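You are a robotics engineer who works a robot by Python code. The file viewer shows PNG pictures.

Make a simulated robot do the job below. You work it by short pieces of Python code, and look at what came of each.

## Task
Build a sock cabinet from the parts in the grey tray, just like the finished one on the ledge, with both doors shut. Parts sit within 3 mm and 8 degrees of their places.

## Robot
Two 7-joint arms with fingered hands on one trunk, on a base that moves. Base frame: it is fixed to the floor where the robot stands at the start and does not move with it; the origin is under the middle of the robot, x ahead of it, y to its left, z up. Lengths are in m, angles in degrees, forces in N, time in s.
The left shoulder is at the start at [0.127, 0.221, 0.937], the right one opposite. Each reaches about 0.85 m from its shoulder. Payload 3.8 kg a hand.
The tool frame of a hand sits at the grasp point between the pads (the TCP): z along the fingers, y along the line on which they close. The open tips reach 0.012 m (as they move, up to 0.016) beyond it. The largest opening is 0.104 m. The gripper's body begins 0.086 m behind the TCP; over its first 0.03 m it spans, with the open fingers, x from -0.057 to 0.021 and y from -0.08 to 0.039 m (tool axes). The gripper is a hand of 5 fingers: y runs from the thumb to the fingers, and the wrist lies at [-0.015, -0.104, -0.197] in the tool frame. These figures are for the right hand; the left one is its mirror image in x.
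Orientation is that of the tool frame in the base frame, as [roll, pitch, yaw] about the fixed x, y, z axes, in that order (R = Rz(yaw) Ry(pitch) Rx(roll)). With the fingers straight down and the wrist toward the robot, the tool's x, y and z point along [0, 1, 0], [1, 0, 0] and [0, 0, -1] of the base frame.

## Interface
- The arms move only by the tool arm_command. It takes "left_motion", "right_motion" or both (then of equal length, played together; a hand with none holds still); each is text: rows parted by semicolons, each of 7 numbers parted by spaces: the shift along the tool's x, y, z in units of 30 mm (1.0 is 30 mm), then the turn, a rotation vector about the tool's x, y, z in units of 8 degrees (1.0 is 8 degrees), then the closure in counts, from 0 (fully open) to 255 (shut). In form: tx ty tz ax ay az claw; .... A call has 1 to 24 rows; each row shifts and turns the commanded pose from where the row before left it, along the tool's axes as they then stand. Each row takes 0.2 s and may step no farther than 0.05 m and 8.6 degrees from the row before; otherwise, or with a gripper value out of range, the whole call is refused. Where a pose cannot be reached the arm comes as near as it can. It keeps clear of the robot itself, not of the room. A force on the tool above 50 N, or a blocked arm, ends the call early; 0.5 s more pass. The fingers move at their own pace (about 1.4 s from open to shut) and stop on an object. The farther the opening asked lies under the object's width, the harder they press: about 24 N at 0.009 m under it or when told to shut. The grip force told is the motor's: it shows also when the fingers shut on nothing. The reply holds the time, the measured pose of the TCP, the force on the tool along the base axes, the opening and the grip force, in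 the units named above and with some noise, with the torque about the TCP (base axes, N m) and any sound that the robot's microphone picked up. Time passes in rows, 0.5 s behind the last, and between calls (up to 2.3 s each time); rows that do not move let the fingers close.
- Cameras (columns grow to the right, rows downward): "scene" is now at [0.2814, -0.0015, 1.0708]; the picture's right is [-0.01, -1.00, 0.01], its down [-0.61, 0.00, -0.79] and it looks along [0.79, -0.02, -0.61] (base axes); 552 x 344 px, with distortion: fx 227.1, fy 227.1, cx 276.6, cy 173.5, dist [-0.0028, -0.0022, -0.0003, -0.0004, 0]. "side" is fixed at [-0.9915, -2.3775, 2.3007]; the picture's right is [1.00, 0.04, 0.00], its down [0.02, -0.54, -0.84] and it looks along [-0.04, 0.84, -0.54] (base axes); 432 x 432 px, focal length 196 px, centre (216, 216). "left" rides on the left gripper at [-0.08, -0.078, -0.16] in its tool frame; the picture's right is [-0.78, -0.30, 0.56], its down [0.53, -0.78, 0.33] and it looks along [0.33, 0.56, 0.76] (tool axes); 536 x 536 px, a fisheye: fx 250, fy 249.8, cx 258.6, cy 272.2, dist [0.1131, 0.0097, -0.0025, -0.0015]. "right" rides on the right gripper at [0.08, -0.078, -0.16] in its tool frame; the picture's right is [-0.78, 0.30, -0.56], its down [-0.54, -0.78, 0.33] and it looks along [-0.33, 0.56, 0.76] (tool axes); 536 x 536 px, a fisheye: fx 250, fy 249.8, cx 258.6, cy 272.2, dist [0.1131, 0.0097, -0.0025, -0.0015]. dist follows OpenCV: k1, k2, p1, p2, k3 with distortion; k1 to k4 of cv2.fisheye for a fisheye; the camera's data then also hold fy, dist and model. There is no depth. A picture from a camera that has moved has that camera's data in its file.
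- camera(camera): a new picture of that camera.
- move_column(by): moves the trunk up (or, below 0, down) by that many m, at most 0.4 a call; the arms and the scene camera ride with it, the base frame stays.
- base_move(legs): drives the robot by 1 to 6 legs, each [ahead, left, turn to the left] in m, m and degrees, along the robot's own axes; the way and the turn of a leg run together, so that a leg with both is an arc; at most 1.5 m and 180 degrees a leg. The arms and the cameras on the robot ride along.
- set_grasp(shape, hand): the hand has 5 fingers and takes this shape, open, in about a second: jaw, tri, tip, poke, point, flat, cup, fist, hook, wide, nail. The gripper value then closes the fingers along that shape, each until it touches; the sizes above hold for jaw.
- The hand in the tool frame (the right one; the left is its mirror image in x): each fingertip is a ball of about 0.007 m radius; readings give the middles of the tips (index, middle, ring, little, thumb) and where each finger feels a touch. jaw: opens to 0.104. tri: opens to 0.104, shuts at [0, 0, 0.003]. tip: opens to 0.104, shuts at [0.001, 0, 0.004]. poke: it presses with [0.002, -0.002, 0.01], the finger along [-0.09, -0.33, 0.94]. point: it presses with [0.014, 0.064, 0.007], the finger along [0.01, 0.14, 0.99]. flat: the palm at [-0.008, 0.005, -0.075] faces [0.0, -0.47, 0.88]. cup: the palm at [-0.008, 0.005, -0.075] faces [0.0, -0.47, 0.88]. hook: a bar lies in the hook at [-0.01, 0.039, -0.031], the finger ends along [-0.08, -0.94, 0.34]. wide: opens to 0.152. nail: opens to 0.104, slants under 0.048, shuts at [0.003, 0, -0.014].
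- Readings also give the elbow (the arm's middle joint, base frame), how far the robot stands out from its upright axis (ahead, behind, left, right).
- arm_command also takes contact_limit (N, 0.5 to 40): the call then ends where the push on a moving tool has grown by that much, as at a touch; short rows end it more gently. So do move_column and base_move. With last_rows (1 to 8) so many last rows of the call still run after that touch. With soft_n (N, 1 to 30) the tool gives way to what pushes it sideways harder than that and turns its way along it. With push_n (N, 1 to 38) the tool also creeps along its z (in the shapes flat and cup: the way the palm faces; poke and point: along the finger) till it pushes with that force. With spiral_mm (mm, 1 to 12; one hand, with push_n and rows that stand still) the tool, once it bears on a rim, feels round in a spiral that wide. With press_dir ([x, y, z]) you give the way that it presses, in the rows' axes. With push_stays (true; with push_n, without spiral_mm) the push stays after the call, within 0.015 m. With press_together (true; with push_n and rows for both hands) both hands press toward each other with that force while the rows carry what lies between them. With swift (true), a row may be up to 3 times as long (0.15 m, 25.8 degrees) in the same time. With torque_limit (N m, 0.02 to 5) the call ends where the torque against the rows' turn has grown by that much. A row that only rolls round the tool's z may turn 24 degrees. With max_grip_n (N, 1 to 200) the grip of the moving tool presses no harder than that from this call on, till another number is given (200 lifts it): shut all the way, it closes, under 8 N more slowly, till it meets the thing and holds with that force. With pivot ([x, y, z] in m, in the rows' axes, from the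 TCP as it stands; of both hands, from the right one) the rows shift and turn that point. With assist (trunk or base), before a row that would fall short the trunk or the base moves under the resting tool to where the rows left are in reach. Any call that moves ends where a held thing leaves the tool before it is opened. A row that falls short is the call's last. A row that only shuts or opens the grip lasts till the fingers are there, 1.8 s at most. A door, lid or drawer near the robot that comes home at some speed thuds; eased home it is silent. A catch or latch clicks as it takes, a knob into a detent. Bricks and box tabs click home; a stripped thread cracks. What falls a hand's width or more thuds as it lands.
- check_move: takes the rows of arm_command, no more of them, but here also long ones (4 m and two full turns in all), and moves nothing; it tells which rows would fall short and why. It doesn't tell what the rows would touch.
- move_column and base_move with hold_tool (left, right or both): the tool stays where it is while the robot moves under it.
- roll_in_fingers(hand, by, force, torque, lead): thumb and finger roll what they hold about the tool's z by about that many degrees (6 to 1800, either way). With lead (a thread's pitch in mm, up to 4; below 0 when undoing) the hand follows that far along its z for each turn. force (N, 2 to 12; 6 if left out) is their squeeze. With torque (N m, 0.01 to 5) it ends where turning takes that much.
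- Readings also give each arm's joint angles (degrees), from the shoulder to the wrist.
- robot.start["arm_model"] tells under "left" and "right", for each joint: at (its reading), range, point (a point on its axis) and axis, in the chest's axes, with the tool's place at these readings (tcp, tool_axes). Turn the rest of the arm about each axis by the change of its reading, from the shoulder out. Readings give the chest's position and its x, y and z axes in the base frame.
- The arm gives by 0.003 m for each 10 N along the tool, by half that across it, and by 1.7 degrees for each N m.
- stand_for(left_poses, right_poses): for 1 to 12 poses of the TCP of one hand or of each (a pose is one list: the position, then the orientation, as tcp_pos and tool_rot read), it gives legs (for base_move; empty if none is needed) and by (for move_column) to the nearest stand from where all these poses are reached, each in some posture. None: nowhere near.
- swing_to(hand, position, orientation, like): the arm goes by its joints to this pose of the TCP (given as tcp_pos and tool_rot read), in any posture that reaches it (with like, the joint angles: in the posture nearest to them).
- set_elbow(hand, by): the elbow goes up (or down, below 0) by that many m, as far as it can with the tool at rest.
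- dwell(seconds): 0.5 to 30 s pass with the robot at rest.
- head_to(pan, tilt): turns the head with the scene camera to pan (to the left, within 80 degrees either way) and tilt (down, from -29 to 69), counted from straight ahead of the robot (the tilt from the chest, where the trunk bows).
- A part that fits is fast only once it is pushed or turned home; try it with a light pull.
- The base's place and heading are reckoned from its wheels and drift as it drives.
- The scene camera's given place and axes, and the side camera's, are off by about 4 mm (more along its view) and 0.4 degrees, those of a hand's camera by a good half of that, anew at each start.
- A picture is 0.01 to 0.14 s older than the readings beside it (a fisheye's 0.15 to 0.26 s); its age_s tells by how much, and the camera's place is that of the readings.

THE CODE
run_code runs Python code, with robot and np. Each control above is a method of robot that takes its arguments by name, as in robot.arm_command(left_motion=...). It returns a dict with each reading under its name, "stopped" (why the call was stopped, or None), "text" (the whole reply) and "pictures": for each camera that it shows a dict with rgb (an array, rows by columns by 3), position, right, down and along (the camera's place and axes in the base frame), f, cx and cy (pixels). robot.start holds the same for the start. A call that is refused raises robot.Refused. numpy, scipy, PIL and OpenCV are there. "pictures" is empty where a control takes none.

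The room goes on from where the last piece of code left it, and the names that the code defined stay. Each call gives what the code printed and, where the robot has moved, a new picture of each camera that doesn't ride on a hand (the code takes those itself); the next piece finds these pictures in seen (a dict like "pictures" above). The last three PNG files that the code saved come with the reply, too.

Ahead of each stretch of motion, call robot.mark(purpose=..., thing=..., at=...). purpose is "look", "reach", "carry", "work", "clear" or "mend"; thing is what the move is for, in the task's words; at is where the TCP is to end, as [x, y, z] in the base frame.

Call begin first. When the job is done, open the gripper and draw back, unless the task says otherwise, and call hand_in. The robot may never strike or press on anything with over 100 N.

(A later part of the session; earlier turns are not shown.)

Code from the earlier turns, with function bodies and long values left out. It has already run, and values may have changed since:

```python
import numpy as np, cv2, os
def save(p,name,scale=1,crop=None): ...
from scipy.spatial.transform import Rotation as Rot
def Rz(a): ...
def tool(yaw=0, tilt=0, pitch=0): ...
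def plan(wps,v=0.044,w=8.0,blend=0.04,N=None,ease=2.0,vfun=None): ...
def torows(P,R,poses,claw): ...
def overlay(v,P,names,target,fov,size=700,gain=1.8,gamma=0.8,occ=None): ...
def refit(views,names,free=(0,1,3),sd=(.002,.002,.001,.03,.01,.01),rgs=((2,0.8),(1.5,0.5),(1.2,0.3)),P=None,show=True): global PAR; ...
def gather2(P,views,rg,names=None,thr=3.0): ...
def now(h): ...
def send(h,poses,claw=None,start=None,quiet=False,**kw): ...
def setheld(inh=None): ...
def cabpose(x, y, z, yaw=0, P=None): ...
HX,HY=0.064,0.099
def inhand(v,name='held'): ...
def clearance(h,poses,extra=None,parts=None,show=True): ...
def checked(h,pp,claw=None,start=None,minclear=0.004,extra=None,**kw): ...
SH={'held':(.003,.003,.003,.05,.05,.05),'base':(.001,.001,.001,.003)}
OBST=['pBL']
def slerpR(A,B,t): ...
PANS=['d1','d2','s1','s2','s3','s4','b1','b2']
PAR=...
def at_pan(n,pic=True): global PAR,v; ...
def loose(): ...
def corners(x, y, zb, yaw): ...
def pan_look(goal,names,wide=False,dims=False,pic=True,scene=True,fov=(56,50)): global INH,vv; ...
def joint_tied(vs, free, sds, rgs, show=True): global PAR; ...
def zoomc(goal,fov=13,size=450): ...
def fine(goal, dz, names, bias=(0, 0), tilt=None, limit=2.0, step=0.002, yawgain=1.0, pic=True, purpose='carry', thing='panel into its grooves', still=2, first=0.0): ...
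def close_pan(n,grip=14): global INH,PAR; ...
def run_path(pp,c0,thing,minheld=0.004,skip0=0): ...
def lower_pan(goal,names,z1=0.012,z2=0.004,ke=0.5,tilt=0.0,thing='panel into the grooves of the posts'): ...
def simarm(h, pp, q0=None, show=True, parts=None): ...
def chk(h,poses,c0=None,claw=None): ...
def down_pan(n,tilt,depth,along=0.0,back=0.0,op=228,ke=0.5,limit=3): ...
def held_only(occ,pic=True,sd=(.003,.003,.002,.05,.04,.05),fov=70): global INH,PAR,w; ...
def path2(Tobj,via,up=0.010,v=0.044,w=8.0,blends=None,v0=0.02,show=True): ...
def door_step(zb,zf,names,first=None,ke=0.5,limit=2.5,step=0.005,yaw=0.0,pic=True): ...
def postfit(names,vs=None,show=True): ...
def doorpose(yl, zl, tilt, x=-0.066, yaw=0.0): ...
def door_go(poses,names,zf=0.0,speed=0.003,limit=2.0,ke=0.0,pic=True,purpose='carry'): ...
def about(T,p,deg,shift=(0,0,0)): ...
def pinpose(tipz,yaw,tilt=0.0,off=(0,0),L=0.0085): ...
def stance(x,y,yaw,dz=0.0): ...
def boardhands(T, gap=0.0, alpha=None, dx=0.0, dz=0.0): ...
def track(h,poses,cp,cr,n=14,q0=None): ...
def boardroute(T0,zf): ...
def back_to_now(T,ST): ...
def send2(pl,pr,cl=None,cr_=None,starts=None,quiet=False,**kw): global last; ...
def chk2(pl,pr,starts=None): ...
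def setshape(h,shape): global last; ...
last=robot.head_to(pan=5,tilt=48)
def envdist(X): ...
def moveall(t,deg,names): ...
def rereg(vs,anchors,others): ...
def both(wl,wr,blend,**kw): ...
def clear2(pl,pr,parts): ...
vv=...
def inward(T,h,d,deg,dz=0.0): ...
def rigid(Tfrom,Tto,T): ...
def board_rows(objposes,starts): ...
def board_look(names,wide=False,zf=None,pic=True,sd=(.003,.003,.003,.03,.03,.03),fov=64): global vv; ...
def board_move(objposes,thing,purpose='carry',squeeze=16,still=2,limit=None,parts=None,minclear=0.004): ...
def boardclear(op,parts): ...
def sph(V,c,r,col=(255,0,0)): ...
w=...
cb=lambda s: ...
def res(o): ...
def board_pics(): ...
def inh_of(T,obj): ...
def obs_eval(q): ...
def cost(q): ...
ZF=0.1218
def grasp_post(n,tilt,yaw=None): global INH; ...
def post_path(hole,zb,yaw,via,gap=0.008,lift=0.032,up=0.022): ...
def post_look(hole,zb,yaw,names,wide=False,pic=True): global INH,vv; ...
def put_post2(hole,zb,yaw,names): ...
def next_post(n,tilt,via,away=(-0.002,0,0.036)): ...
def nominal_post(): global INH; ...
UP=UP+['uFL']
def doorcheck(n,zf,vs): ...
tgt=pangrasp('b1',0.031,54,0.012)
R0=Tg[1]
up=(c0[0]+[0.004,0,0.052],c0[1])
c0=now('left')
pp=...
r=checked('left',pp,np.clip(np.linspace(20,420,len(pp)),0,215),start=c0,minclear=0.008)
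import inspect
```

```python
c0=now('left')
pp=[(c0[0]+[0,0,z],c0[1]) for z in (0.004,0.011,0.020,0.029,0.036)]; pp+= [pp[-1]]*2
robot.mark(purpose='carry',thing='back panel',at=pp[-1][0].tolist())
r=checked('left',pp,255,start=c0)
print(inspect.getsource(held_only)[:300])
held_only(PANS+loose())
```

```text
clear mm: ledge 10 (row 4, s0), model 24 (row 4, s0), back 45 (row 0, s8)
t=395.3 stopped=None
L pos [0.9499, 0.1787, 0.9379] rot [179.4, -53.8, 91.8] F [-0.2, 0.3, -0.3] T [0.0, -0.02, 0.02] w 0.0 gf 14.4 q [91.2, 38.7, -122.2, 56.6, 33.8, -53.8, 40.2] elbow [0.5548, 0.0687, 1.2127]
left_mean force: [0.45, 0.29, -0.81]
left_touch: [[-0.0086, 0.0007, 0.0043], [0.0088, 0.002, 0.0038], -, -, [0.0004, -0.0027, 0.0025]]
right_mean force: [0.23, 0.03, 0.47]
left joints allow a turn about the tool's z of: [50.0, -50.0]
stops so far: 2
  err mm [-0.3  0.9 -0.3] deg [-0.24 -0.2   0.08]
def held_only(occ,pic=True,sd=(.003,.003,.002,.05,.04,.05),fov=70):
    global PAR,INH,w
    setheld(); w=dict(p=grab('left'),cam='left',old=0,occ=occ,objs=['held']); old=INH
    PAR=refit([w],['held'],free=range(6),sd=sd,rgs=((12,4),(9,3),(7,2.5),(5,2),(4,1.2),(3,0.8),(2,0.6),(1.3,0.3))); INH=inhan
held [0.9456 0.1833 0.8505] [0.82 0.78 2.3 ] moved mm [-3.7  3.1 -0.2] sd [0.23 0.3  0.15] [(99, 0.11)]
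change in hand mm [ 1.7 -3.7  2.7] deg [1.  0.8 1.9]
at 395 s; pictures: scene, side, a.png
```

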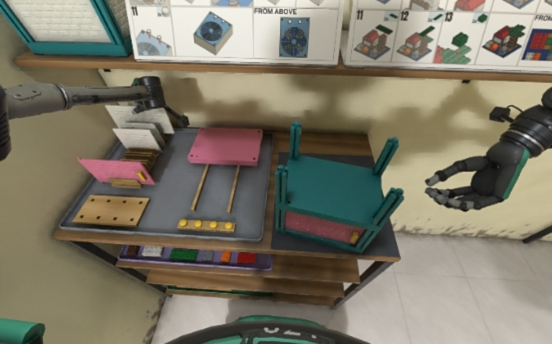

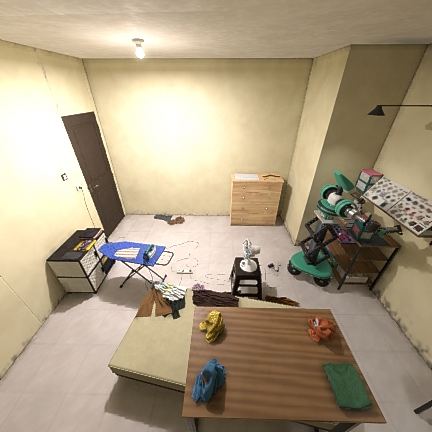

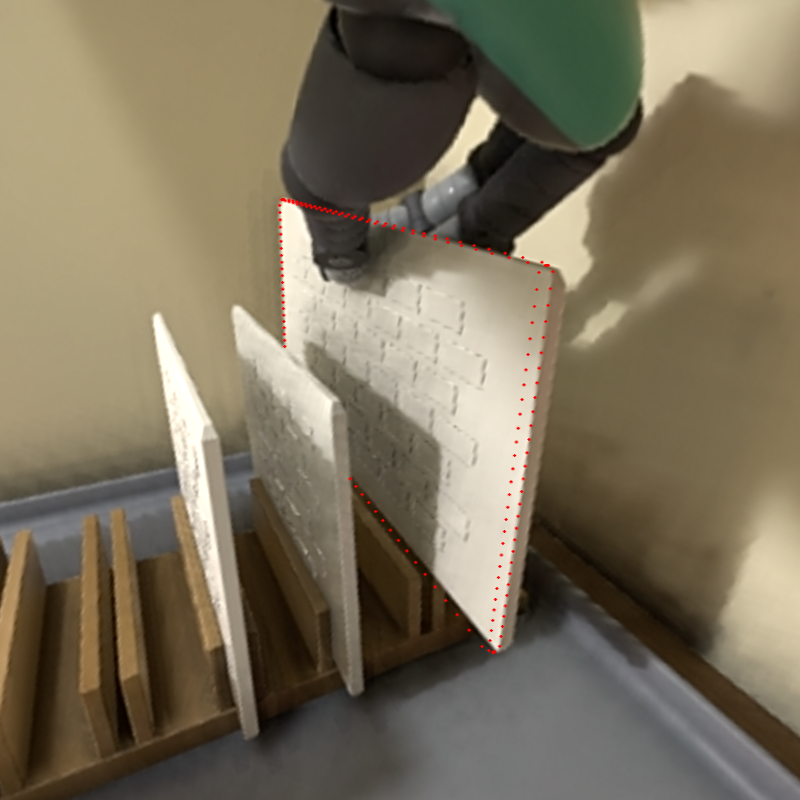

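```python
INH=(np.array([-0.0694, -0.0011,  0.0527]), Rot.from_matrix(np.array([[-0.0101,  0.59  ,  0.8073],[ 0.9999,  0.004 ,  0.0096],[ 0.0024,  0.8074, -0.5901]])).as_matrix())
setheld(); old=INH; occ=PANS+loose()
im0=overlay(w,PAR,['held'],PAR['held'][:3]+[0,-0.04,0.05],60,700,gain=1.4,gamma=0.9,occ=occ)
PAR=refit([w],['held'],free=range(6),sd=(.003,.003,.002,.05,.04,.05),rgs=((4,1.2),(3,0.8),(2,0.6),(1.3,0.3))); INH=inhand(w)
print('change in hand mm',((INH[0]-old[0])*1000).round(1),'deg',np.degrees(Rot.from_matrix(INH[1]@old[1].T).as_rotvec()).round(1))
save(np.hstack([im0,overlay(w,PAR,['held'],PAR['held'][:3]+[0,-0.04,0.05],60,700,gain=1.4,gamma=0.9,occ=occ)]),'a.png')
```

```text
held [0.9472 0.1829 0.8503] [1.76 1.03 2.09] moved mm [-2.2  2.6 -0.5] sd [0.17 0.32 0.15] [(123, 0.19)]
change in hand mm [ 1.2 -2.1  2.5] deg [1.6 1.1 1.2]
at 395 s; pictures: a.png
```

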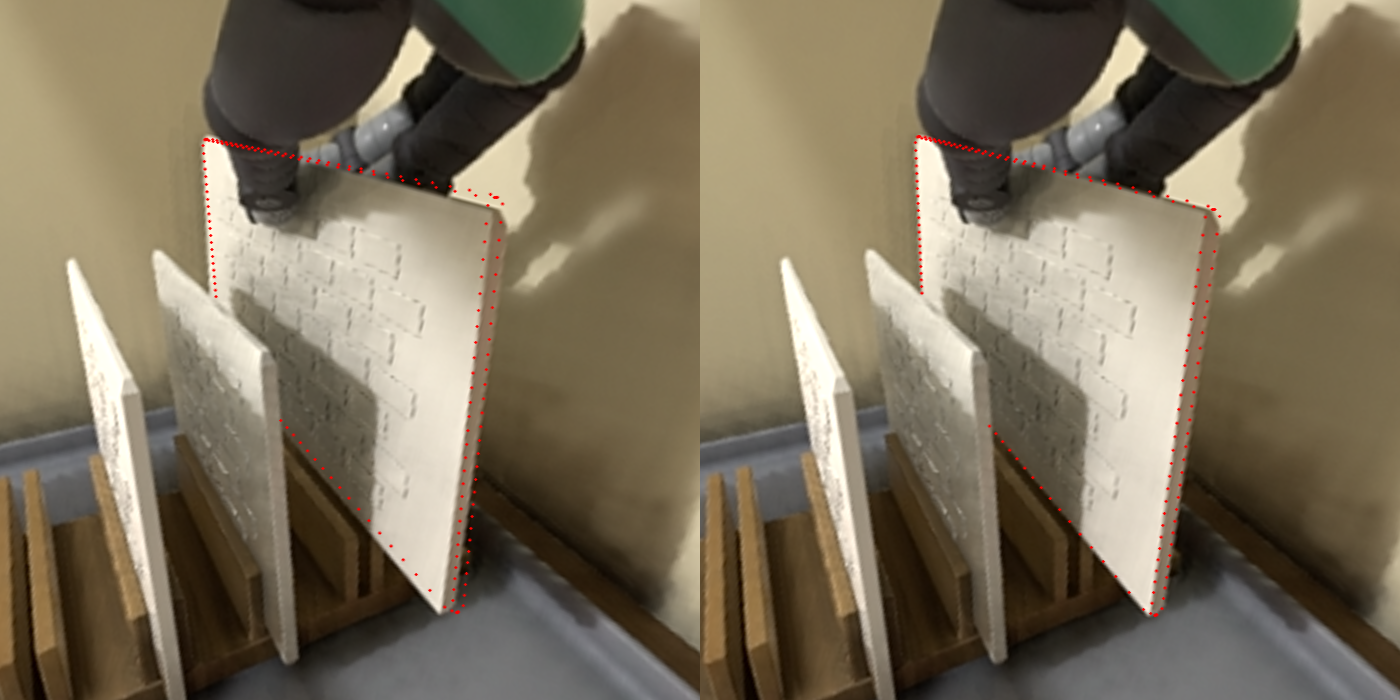

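```python
c0=now('left'); R0=c0[1]
via=[((0.951,-0.03,0.939),R0),((0.85,-0.06,0.945),Rz(-14)@R0),((0.775,-0.08,1.05),Rz(-28)@R0),((0.76,-0.14,1.165),Rz(-34)@R0),((0.76,-0.32,1.168),Rz(-26)@R0)]
pp,c0=path2(cabpose(HX,0,ZF+0.118,0),via)
print(robot.start['arm_model']['left'] if False else '')
print([j['range'] for j in robot.start['arm_model']['left']['joints']] if 'joints' in robot.start['arm_model']['left'] else robot.start['arm_model']['left'].keys())
o=simarm('left',pp,show=False)
for i in range(0,len(pp),3): print(i,pp[i][0].round(3),o[i][0].round(0),round(o[i][1],4))
```

```text
23 rows to [ 0.7584 -0.4193  1.1552]
held clear mm: top 7 (row 2), uBR 9 (row 22), uBL 9 (row 22), ledge 16 (row 12), s4 24 (row 4)
clear mm: ledge 9 (row 5, s0), model 26 (row 0, s0), s4 45 (row 0, s10)
every row is in reach
arm: max err 0.0000, least margin 3, end q [ 115.  -20. -103.   68.   61. -110.   50.] elbow [ 0.562 -0.225  1.329]
  links clear mm: ledge 12 (row 3), model 33 (row 0), uFL 81 (row 8)

dict_keys(['at', 'range', 'point', 'axis', 'slides', 'tcp', 'tool_axes'])
0 [0.95  0.17  0.938] [  91.   38. -122.   57.   34.  -55.   40.] 0.0
3 [0.95  0.07  0.939] [  92.   31. -121.   62.   35.  -66.   44.] 0.0
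6 [ 0.915 -0.041  0.941] [  94.   27. -120.   77.   33.  -78.   51.] 0.0
9 [ 0.813 -0.07   0.997] [ 107.   44. -125.  117.   25.  -84.   51.] 0.0
12 [ 0.768 -0.109  1.105] [ 121.   51. -119.  133.   36.  -86.   40.] 0.0
15 [ 0.76  -0.206  1.166] [ 124.   32. -107.  125.   52.  -95.   43.] 0.0
18 [ 0.76  -0.333  1.167] [ 119.    3. -102.   99.   59. -104.   49.] 0.0
21 [ 0.758 -0.418  1.161] [ 115.  -20. -103.   69.   61. -110.   50.] 0.0
at 395 s; pictures: scene, side
```

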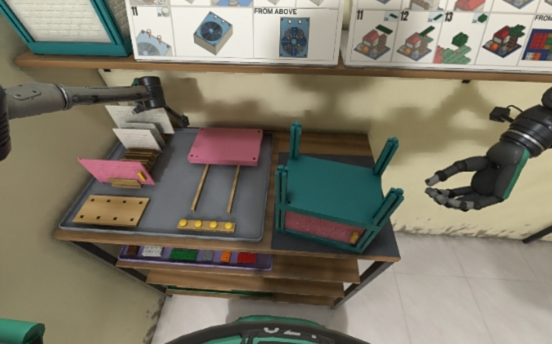

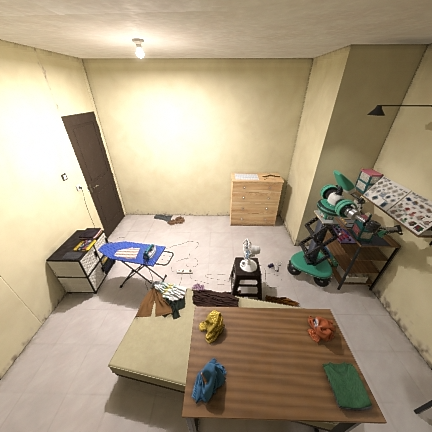

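```python
print(robot.start['arm_model']['left']['range'])
dn=[(pp[-1][0]-[0,0,z],pp[-1][1]) for z in np.linspace(0.01,0.118,7)]
o=simarm('left',pp+dn)
for i in range(len(pp)-1,len(pp)+7): print(i,(pp+dn)[i][0].round(3),o[i][0].round(0),round(o[i][1],4))
clearance('left',dn)
q=[pp[int(i)] for i in np.linspace(0,len(pp)-1,15).round()]+dn
print(robot.check_move(left_motion=';'.join(torows(*c0,q,255)))['text'][:900])
```

```text
[[-66.0, 170.0], [-23.0, 147.0], [-147.0, 147.0], [2.0, 144.0], [-164.0, 164.0], [-115.0, 115.0], [-172.0, 172.0]]
arm: max err 0.0016, least margin 0, end q [ 102.  -23. -112.   67.   56. -105.   59.] elbow [ 0.57  -0.236  1.268]
  links clear mm: ledge 12 (row 3), model 33 (row 0), uFR 76 (row 29)
22 [ 0.758 -0.419  1.155] [ 115.  -20. -103.   68.   61. -110.   50.] 0.0
23 [ 0.758 -0.419  1.145] [ 114.  -20. -104.   69.   61. -110.   51.] 0.0
24 [ 0.758 -0.419  1.127] [ 112.  -21. -105.   69.   60. -109.   53.] 0.0
25 [ 0.758 -0.419  1.109] [ 110.  -21. -107.   69.   59. -108.   55.] 0.0
26 [ 0.758 -0.419  1.091] [ 109.  -22. -108.   69.   59. -108.   56.] 0.0
27 [ 0.758 -0.419  1.073] [ 107.  -22. -110.   69.   58. -107.   57.] 0.0
28 [ 0.758 -0.419  1.055] [ 105.  -23. -111.   68.   58. -106.   59.] 0.0
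29 [ 0.758 -0.419  1.037] [ 102.  -23. -112.   67.   56. -105.   59.] 0.0016
clear mm: uBR 15 (row 6, s5), other 27 (row 6, s11), ledge 49 (row 3, s8)
every row is in reach
left fingertips at the last pose, as now bent (base frame): [[0.765, -0.423, 1.028], [0.767, -0.412, 1.042], [0.746, -0.455, 1.097], [0.745, -0.451, 1.11], [0.752, -0.416, 1.035]]
at 395 s; pictures: scene, side
```

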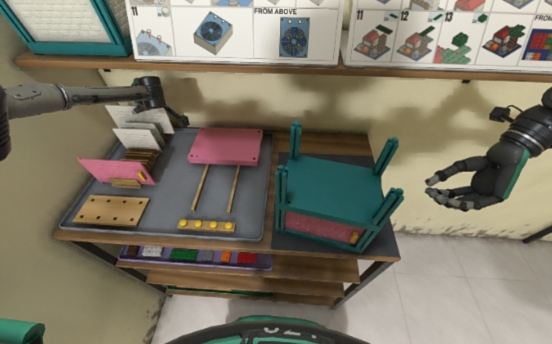

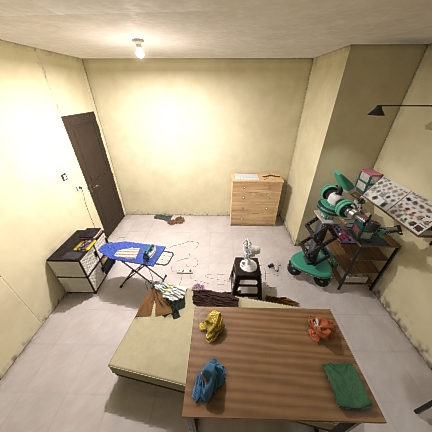

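```python
r=run_path(pp,c0,'back panel')
G=(HX,0,ZF+0.1,0)
if r is not None and not r['stopped']: pan_look(G,UP,wide=True)
```

```text
held clear mm: top 7 (row 2), uBR 9 (row 22), uBL 9 (row 22), ledge 16 (row 12), s4 24 (row 4)
clear mm: ledge 9 (row 5, s0), model 26 (row 0, s0), back 45 (row 0, s8)
t=400.7 stopped=None
L pos [0.7592, -0.421, 1.1541] rot [175.7, -52.8, 82.8] F [0.4, 0.0, -0.2] T [-0.01, -0.01, -0.01] w 0.0 gf 14.1 q [108.9, -19.6, -98.1, 67.7, 52.2, -113.2, 47.4] elbow [0.5707, -0.2228, 1.3066]
left_mean force: [0.01, 0.01, -0.4]
left_touch: [[-0.0082, 0.0012, 0.004], [0.0093, 0.002, 0.0029], -, -, [-0.0001, -0.0023, 0.0034]]
right_mean force: [-0.47, -0.1, -0.34]
left joints allow a turn about the tool's z of: [80.0, -10.0]
stops so far: 2
  err mm [ 0.8 -1.7 -1.1] deg [ 0.07 -0.16 -0.21]
held [ 0.7571 -0.4167  1.0671] [-11.58   1.13   2.58] moved [-3.4  1.7  0.7] sd [0.53 0.53 0.52]
base [ 0.6959 -0.4059  0.8171] [-9.97] moved [-0.5 -0.3  0.1] sd [0.52 0.52 0.52]
  view left [ 0.1 -0.7  1.3  0.1 -1.7  1.8] [('held', 145, 0.21), ('mid', 57, 0.16), ('uBL', 108, 0.18), ('uBR', 152, 0.19), ('uFL', 99, 0.21)]
  view right [ 0.6  0.3  0.1  0.5 -0.3 -0.6] [('held', 90, 0.17), ('mid', 83, 0.18), ('uBL', 88, 0.18), ('uBR', 149, 0.26), ('uFR', 105, 0.12), ('uFL', 38, 0.12)]
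  view scene [ 0.1  0.2  0.1 -1.3  1.  -0.9] [('held', 104, 0.28), ('mid', 86, 0.15), ('uBL', 110, 0.18), ('uBR', 100, 0.25), ('uFR', 81, 0.27), ('uFL', 88, 0.38)]
lower corners off mm [[-4.58, 0.1, 15.66], [0.86, -0.02, 19.37]] rot [ 1.17  2.57 -1.63]
at 401 s; pictures: scene, side, a.png
```

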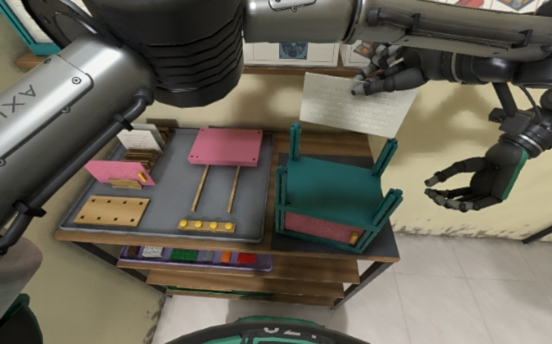

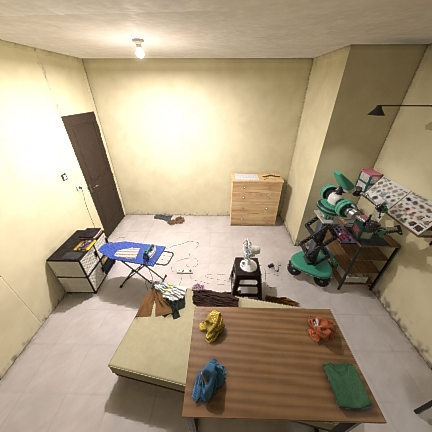

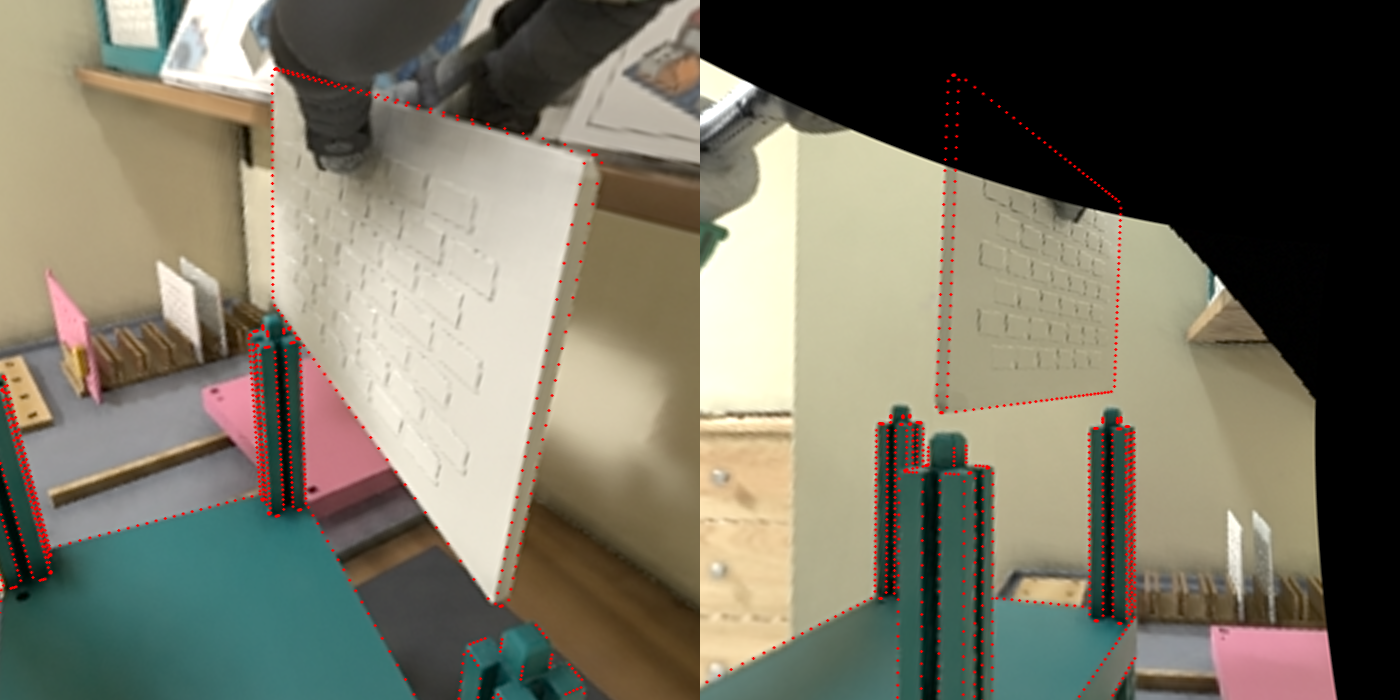

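```python
o=lower_pan(G,UP)
```

```text
clear mm: ledge 59 (row 5, s7), poster 69 (row 5, s7), other 91 (row 5, s11)
t=402.8 stopped=None
L pos [0.7584, -0.4179, 1.1417] rot [172.1, -51.2, 87.4] F [0.1, -0.3, -0.5] T [-0.01, 0.01, 0.03] w 0.0 gf 14.0 q [107.3, -19.1, -97.6, 69.3, 49.9, -114.9, 51.3] elbow [0.5737, -0.2192, 1.299]
left_mean force: [-0.27, -0.19, -0.56]
left_touch: [[-0.0086, 0.0007, 0.0036], [0.0087, 0.0021, 0.0037], -, -, [0.0002, -0.0025, 0.0041]]
right_mean force: [0.13, -0.05, -0.02]
left joints allow a turn about the tool's z of: [90.0, -10.0]
stops so far: 2
  err mm [ 1.   0.2 -0.3] deg [-0.09  0.1  -0.12]
held [ 0.7579 -0.4145  1.0541] [-10.41  -0.18   0.49] moved [-0.   2.4 -0.5] sd [0.53 0.53 0.52]
base [ 0.6961 -0.4055  0.8171] [-10.02] moved [0.3 0.4 0.1] sd [0.52 0.52 0.52]
  view left [ 0.3 -0.7 -0.1 -0.1 -0.5 -0.9] [('held', 118, 0.23), ('mid', 55, 0.09), ('uBL', 99, 0.2), ('uBR', 150, 0.23), ('uFL', 121, 0.2)]
  view right [ 0.6  0.6  0.2 -0.1 -0.1  0.4] [('held', 90, 0.26), ('mid', 82, 0.17), ('uBL', 87, 0.16), ('uBR', 151, 0.3), ('uFR', 103, 0.11), ('uFL', 56, 0.13)]
  view scene [ 0.1  0.1  0.2 -0.9 -0.2 -0.5] [('held', 84, 0.49), ('mid', 86, 0.11), ('uBL', 105, 0.28), ('uBR', 98, 0.31), ('uFR', 90, 0.23), ('uFL', 85, 0.29)]
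lower corners off mm [[-2.29, 1.91, 4.72], [-1.0, 1.9, 4.12]] rot [-0.18  0.5  -0.39]
at 403 s; pictures: scene, side, b.png
```

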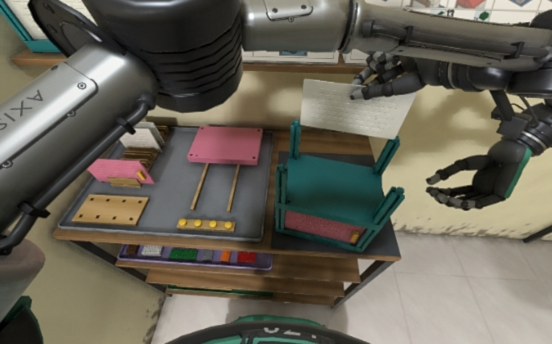

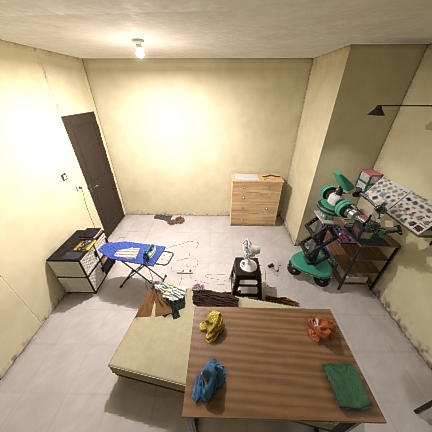

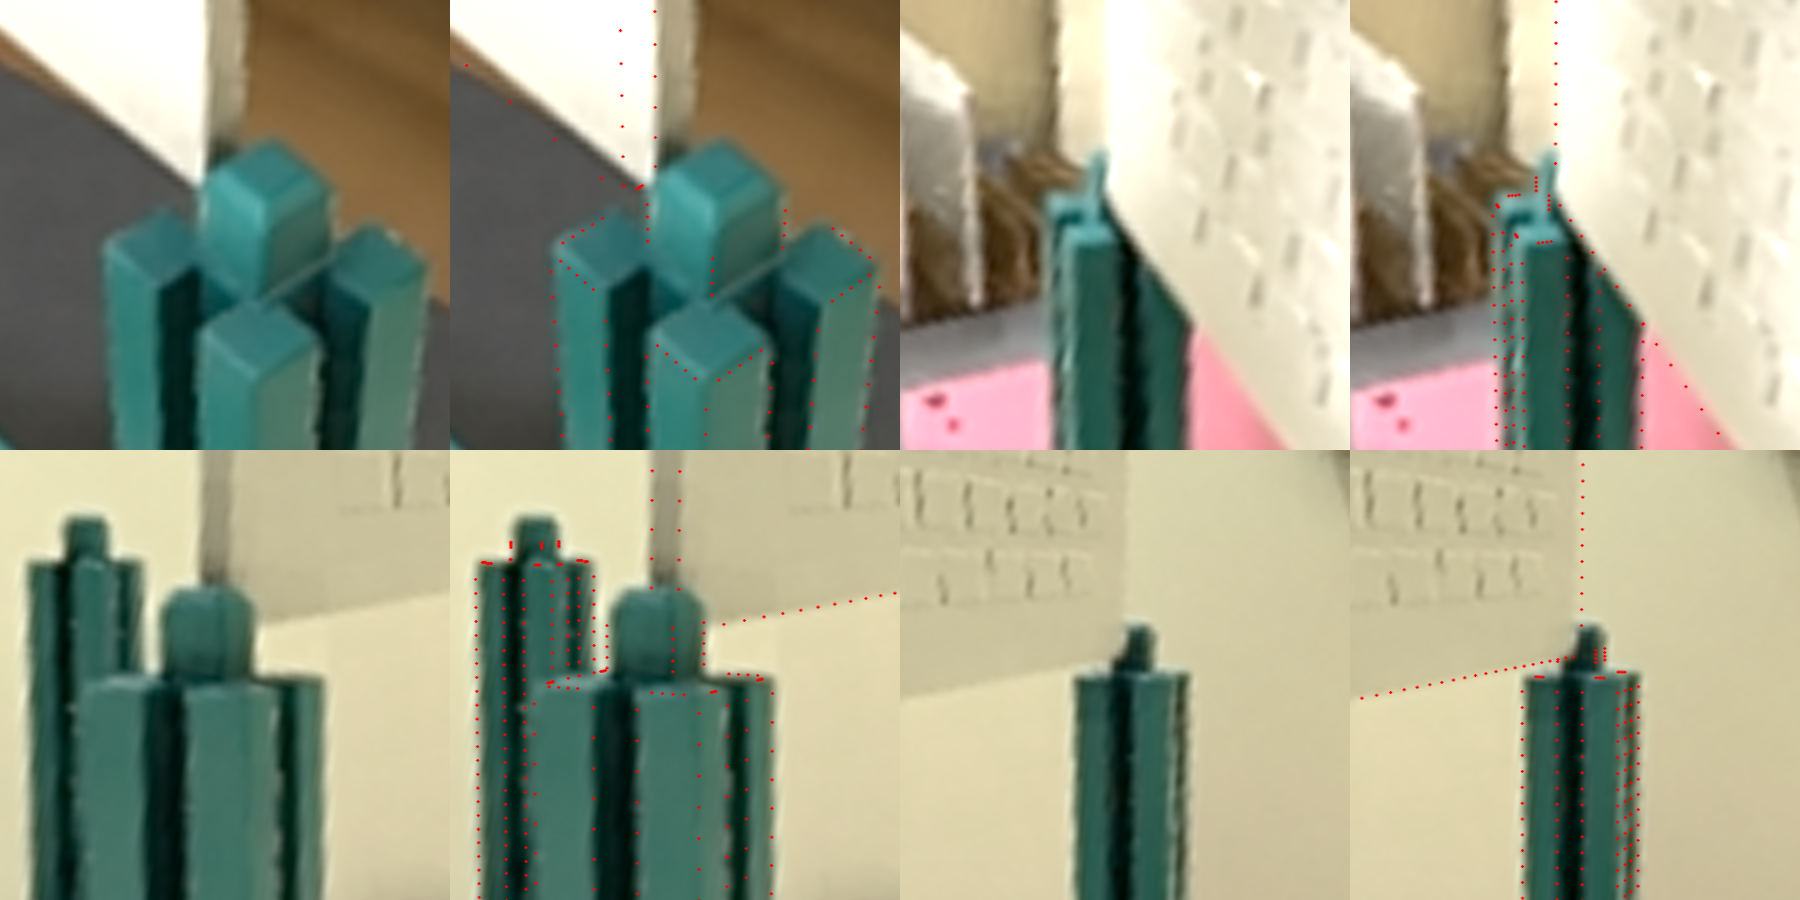

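```python
def multi_look(goal,names,starts=((0,0),(0.002,-0.002),(0.001,-0.003),(-0.002,0.002)),pic=True):
    global PAR,INH
    import copy
    P0=copy.deepcopy(PAR); res=[]
    Gp,Rg=cabpose(*goal)
    for s in starts:
        PAR=copy.deepcopy(P0); PAR['held'][:3]+=Rg@np.array([s[0],s[1],0])
        joint_tied(vv,{'held':range(6),'base':[0,1,2,3]},{'held':(.004,.004,.003,.05,.04,.04),'base':SH['base']},rgs=((3,0.8),(2,0.5),(1.4,0.3),(1.2,0.3)),show=True)
        corners(*goal); res.append(copy.deepcopy(PAR))
    return res
res=multi_look(G,UP,starts=((0.002,-0.002),(0.001,-0.003)))
```

```text
held [ 0.7581 -0.4174  1.0542] [-9.86 -0.15  0.29] moved [-1.4 -0.6  0.1] sd [0.53 0.54 0.52]
base [ 0.6963 -0.4054  0.817 ] [-10.02] moved [ 0.2  0.1 -0.1] sd [0.52 0.52 0.52]
  view left [ 0.4 -0.7 -0.1  0.7 -0.5 -0.1] [('held', 142, 0.31), ('mid', 56, 0.14), ('uBL', 99, 0.19), ('uBR', 152, 0.24), ('uFL', 120, 0.21)]
  view right [ 0.4  0.6  0.3  0.2 -0.6 -0.2] [('held', 93, 0.18), ('mid', 83, 0.18), ('uBL', 85, 0.17), ('uBR', 151, 0.29), ('uFR', 103, 0.11), ('uFL', 54, 0.15)]
  view scene [-0.2 -0.2  0.  -1.3 -0.  -1.8] [('held', 104, 0.56), ('mid', 88, 0.16), ('uBL', 106, 0.29), ('uBR', 101, 0.34), ('uFR', 90, 0.25), ('uFL', 85, 0.34)]
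lower corners off mm [[-0.75, -1.07, 4.9], [-1.29, -1.08, 4.41]] rot [-0.15  0.29  0.16]
held [ 0.7581 -0.4174  1.0542] [-9.86 -0.15  0.29] moved [-0.2  0.2  0.1] sd [0.53 0.54 0.52]
base [ 0.6963 -0.4054  0.817 ] [-10.02] moved [ 0.1  0.1 -0.1] sd [0.52 0.52 0.52]
  view left [ 0.4 -0.7 -0.1  0.7 -0.5 -0.1] [('held', 141, 0.3), ('mid', 56, 0.14), ('uBL', 99, 0.2), ('uBR', 152, 0.24), ('uFL', 121, 0.22)]
  view right [ 0.4  0.6  0.3  0.2 -0.6 -0.2] [('held', 93, 0.18), ('mid', 83, 0.17), ('uBL', 86, 0.17), ('uBR', 151, 0.29), ('uFR', 103, 0.11), ('uFL', 53, 0.15)]
  view scene [-0.2 -0.2  0.  -1.3 -0.  -1.8] [('held', 105, 0.56), ('mid', 88, 0.15), ('uBL', 106, 0.29), ('uBR', 102, 0.33), ('uFR', 90, 0.25), ('uFL', 85, 0.34)]
lower corners off mm [[-0.76, -1.08, 4.9], [-1.29, -1.08, 4.41]] rot [-0.15  0.29  0.16]
at 403 s; pictures: none, as the robot has not moved
```

```python
INH=inhand(vv[0]); zoomc(G)
c=PAR['held'][:3]; save(np.hstack([overlay(vv[0],PAR,['held']+UP,c+[0,0,0.02],56,800,gain=1.2,occ=vv[0]['occ']),overlay(vv[2],PAR,['held']+UP,c+[0,0,0.02],45,800,gain=1.2,occ=vv[0]['occ'])]),'a.png')
```

```text
at 403 s; pictures: b.png, a.png
```

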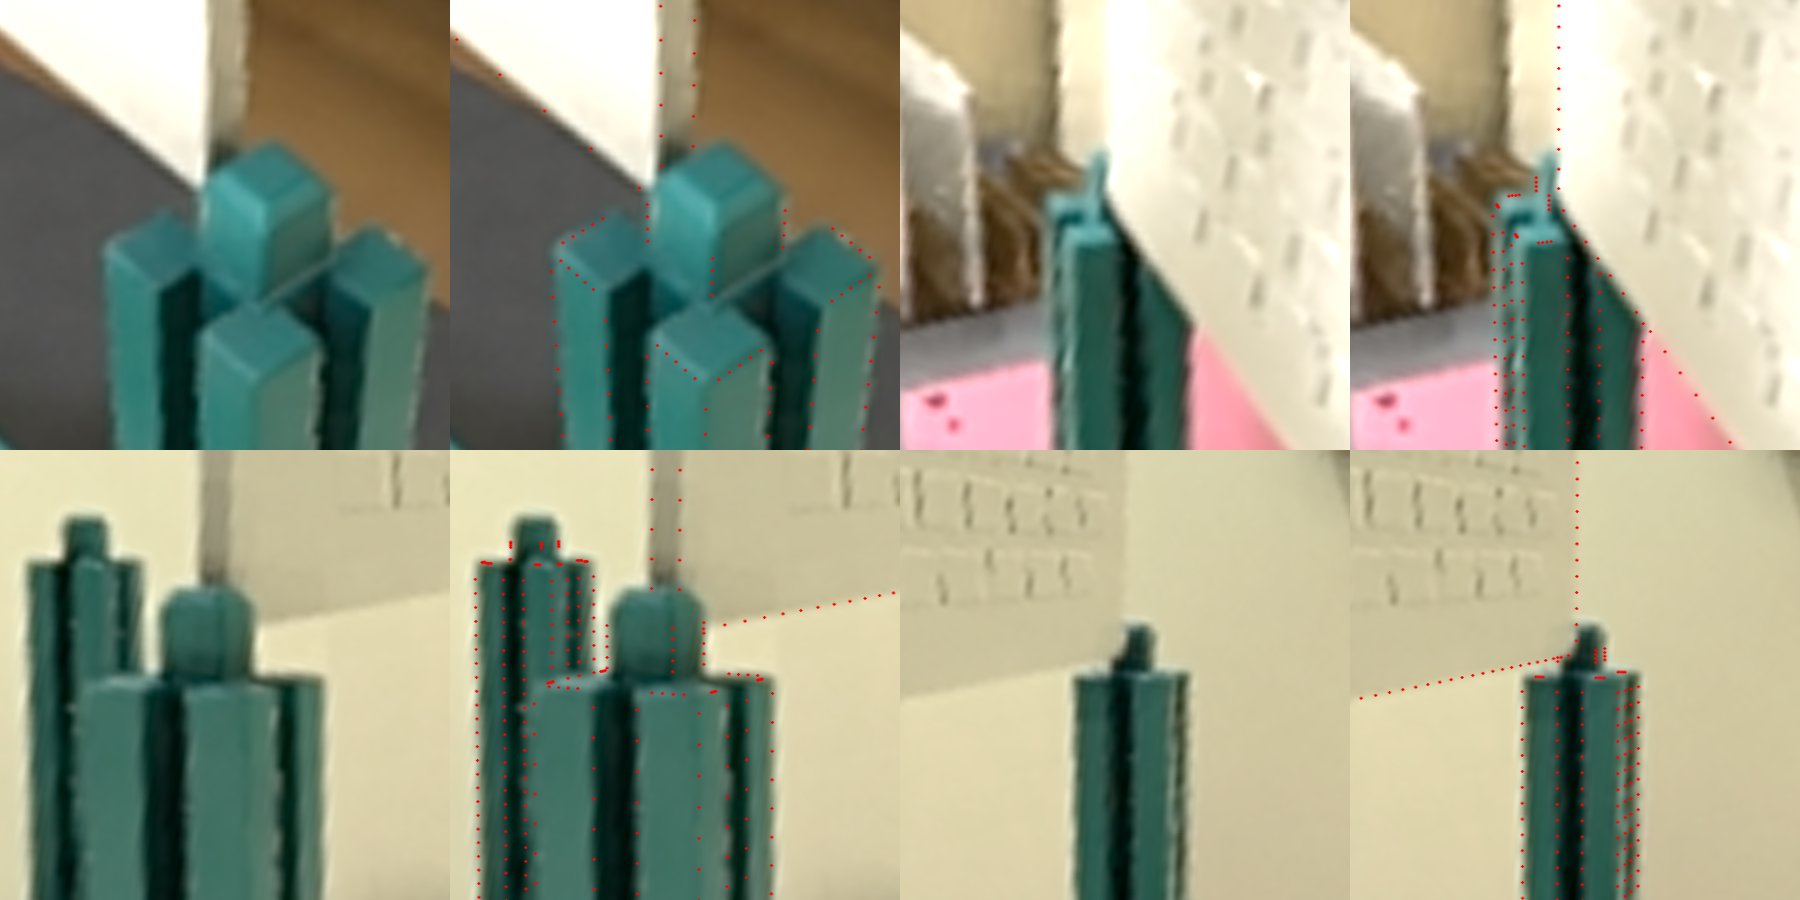

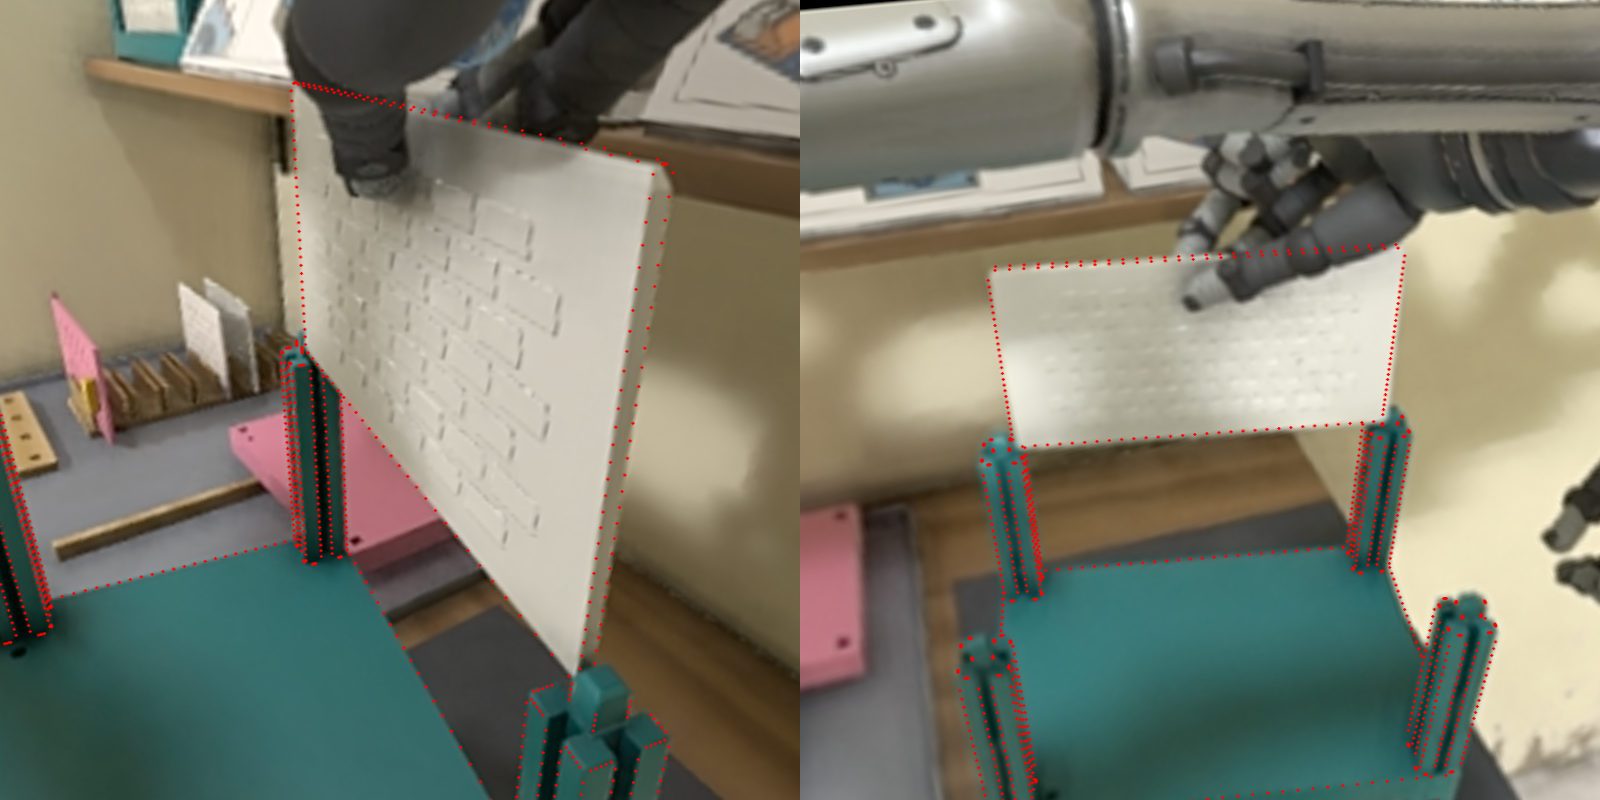

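```python
o=fine(G,0.0035,UP)
```

```text
t 404.2 stopped None F [-0.4, -0.4, -1.4] T [0.01, 0.0, -0.01] err [ 1.  -0.5  0.9]
lower corners off mm [[-5.86, -3.88, 4.81], [1.79, -4.23, -3.85]] rot [-2.58  2.91 -2.4 ]
at 404 s; pictures: scene, side, b.png
```

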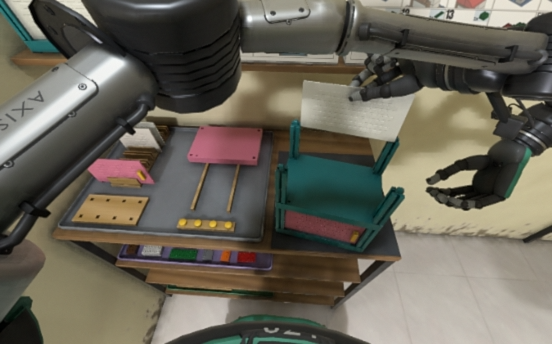

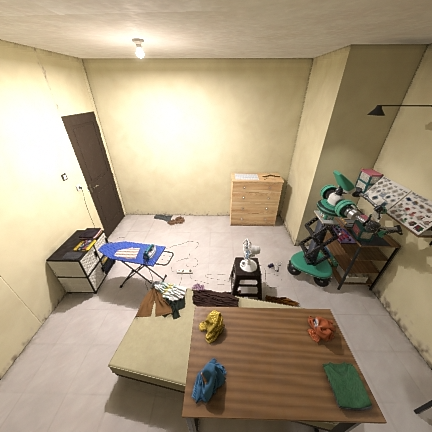

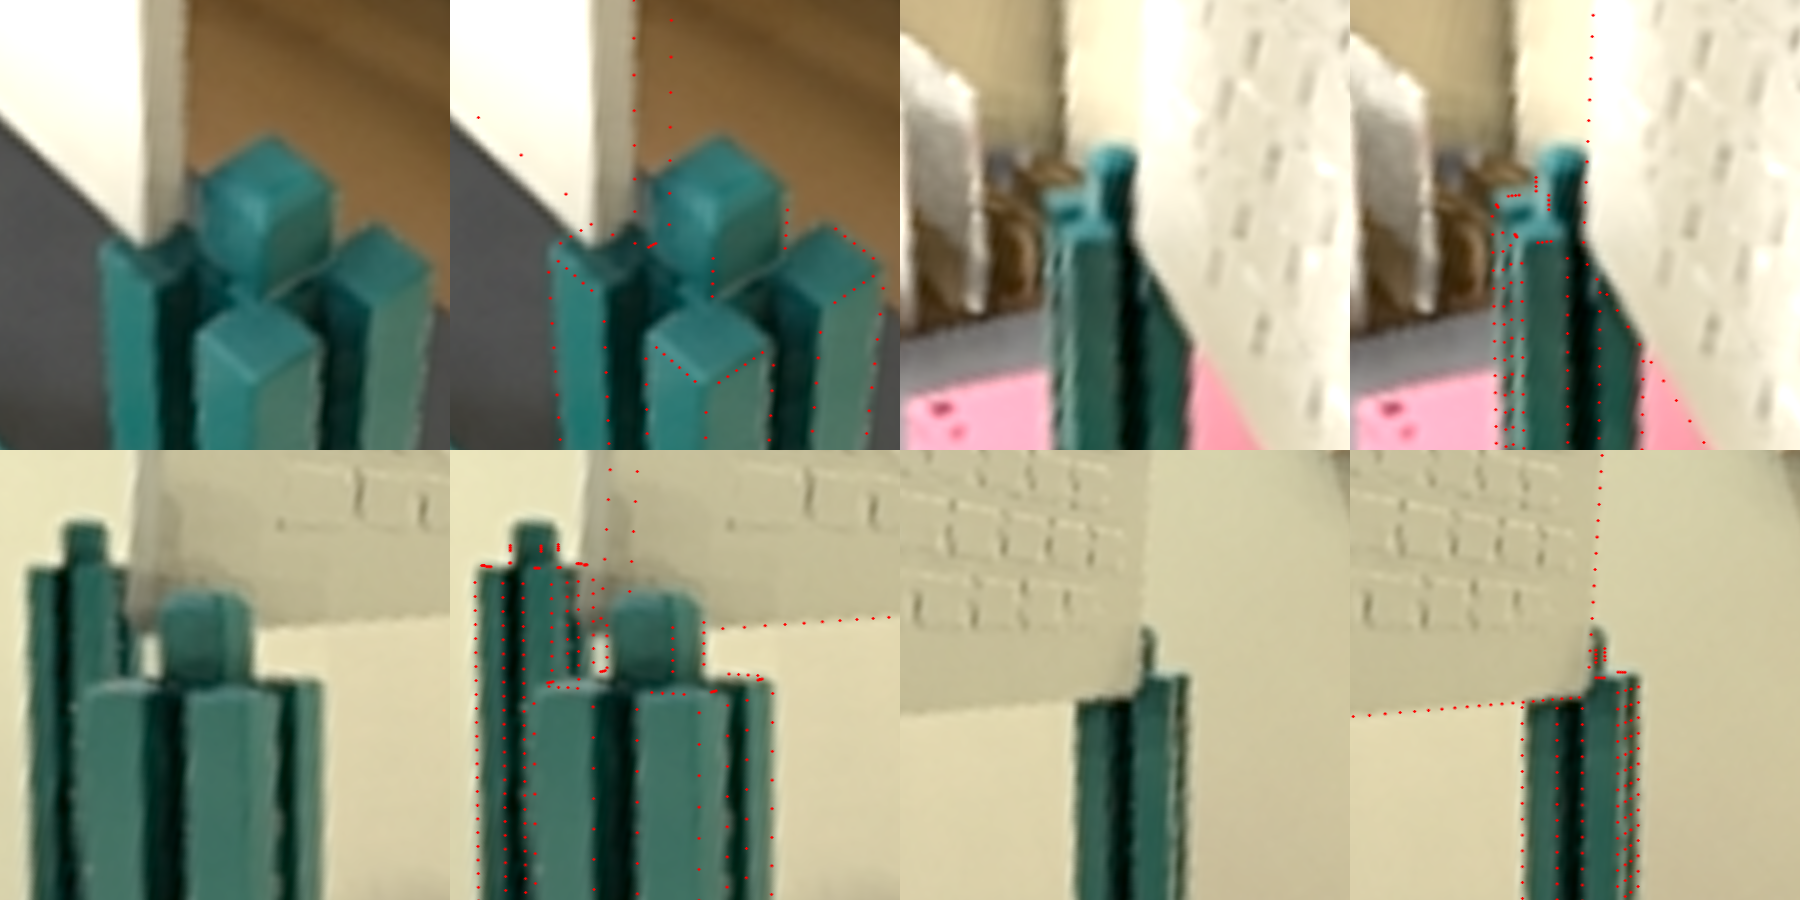

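```python
def relook(goal,names,starts,pic=True,rgs=((5,2),(3,0.8),(2,0.5),(1.4,0.3),(1.2,0.3))):
    # several starts (dx,dy in m, dyaw in deg); keep the one with most matched edge points
    global PAR,INH
    import copy
    P0=copy.deepcopy(PAR); res=[]; Gp,Rg=cabpose(*goal)
    for s in starts:
        PAR=copy.deepcopy(P0); PAR['held'][:3]+=Rg@np.array([s[0],s[1],0]); PAR['held'][3]+=np.radians(s[2])
        joint_tied(vv,{'held':range(6),'base':[0,1,2,3]},{'held':(.004,.004,.003,.05,.04,.04),'base':SH['base']},rgs=rgs,show=False)
        obs=gather2(PAR,vv,1.2); sc=[(o[0]['cam'],len(o[2])) for o in obs if o[1]=='held']; tot=sum(k for _,k in sc)
        print(s,sc,end=' '); corners(*goal); res.append((tot,copy.deepcopy(PAR)))
    PAR=max(res,key=lambda t:t[0])[1]; INH=inhand(vv[0]); print('best:'); o=corners(*goal)
    if pic:
        zoomc(goal); c=PAR['held'][:3]; save(np.hstack([overlay(vv[0],PAR,['held']+names,c+[0,0,0.02],56,800,gain=1.2,occ=vv[0]['occ']),overlay(vv[2],PAR,['held']+names,c+[0,0,0.02],45,800,gain=1.2,occ=vv[0]['occ'])]),'a.png')
    return o
o=relook(G,UP,[(0,0,0),(-0.002,0,-1),(-0.002,0.002,-1.5),(-0.001,0,-2)])
print(last['left_touch'],last['left_joint angles'],last['left_fingertips'])
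```

```text
(0, 0, 0) [('left', 141), ('right', 100), ('scene', 107)] lower corners off mm [[-9.16, -3.48, 4.76], [2.07, -3.99, -3.51]] rot [-2.44  2.74 -3.49]
(-0.002, 0, -1) [('left', 136), ('right', 100), ('scene', 108)] lower corners off mm [[-9.2, -3.48, 4.75], [2.03, -4.0, -3.52]] rot [-2.44  2.78 -3.49]
(-0.002, 0.002, -1.5) [('left', 105), ('right', 79), ('scene', 84)] lower corners off mm [[-10.77, -0.58, 5.05], [2.83, -1.29, -3.88]] rot [-2.62  2.87 -4.22]
(-0.001, 0, -2) [('left', 135), ('right', 100), ('scene', 108)] lower corners off mm [[-9.21, -3.48, 4.75], [2.03, -4.0, -3.53]] rot [-2.44  2.78 -3.49]
best:
lower corners off mm [[-9.16, -3.48, 4.76], [2.07, -3.99, -3.51]] rot [-2.44  2.74 -3.49]
[[-0.0089, 0.0009, 0.0047], [0.0086, 0.0024, 0.0049], None, None, [-0.0006, -0.0037, 0.003]] [106.9, -18.8, -97.8, 69.7, 49.6, -114.7, 51.5] [[-0.0104, 0.0036, 0.004], [0.0076, 0.0072, 0.0042], [0.0241, -0.0039, -0.0659], [0.0373, -0.0043, -0.0709], [0.0006, -0.0083, 0.0025]]
at 404 s; pictures: b.png, a.png
```

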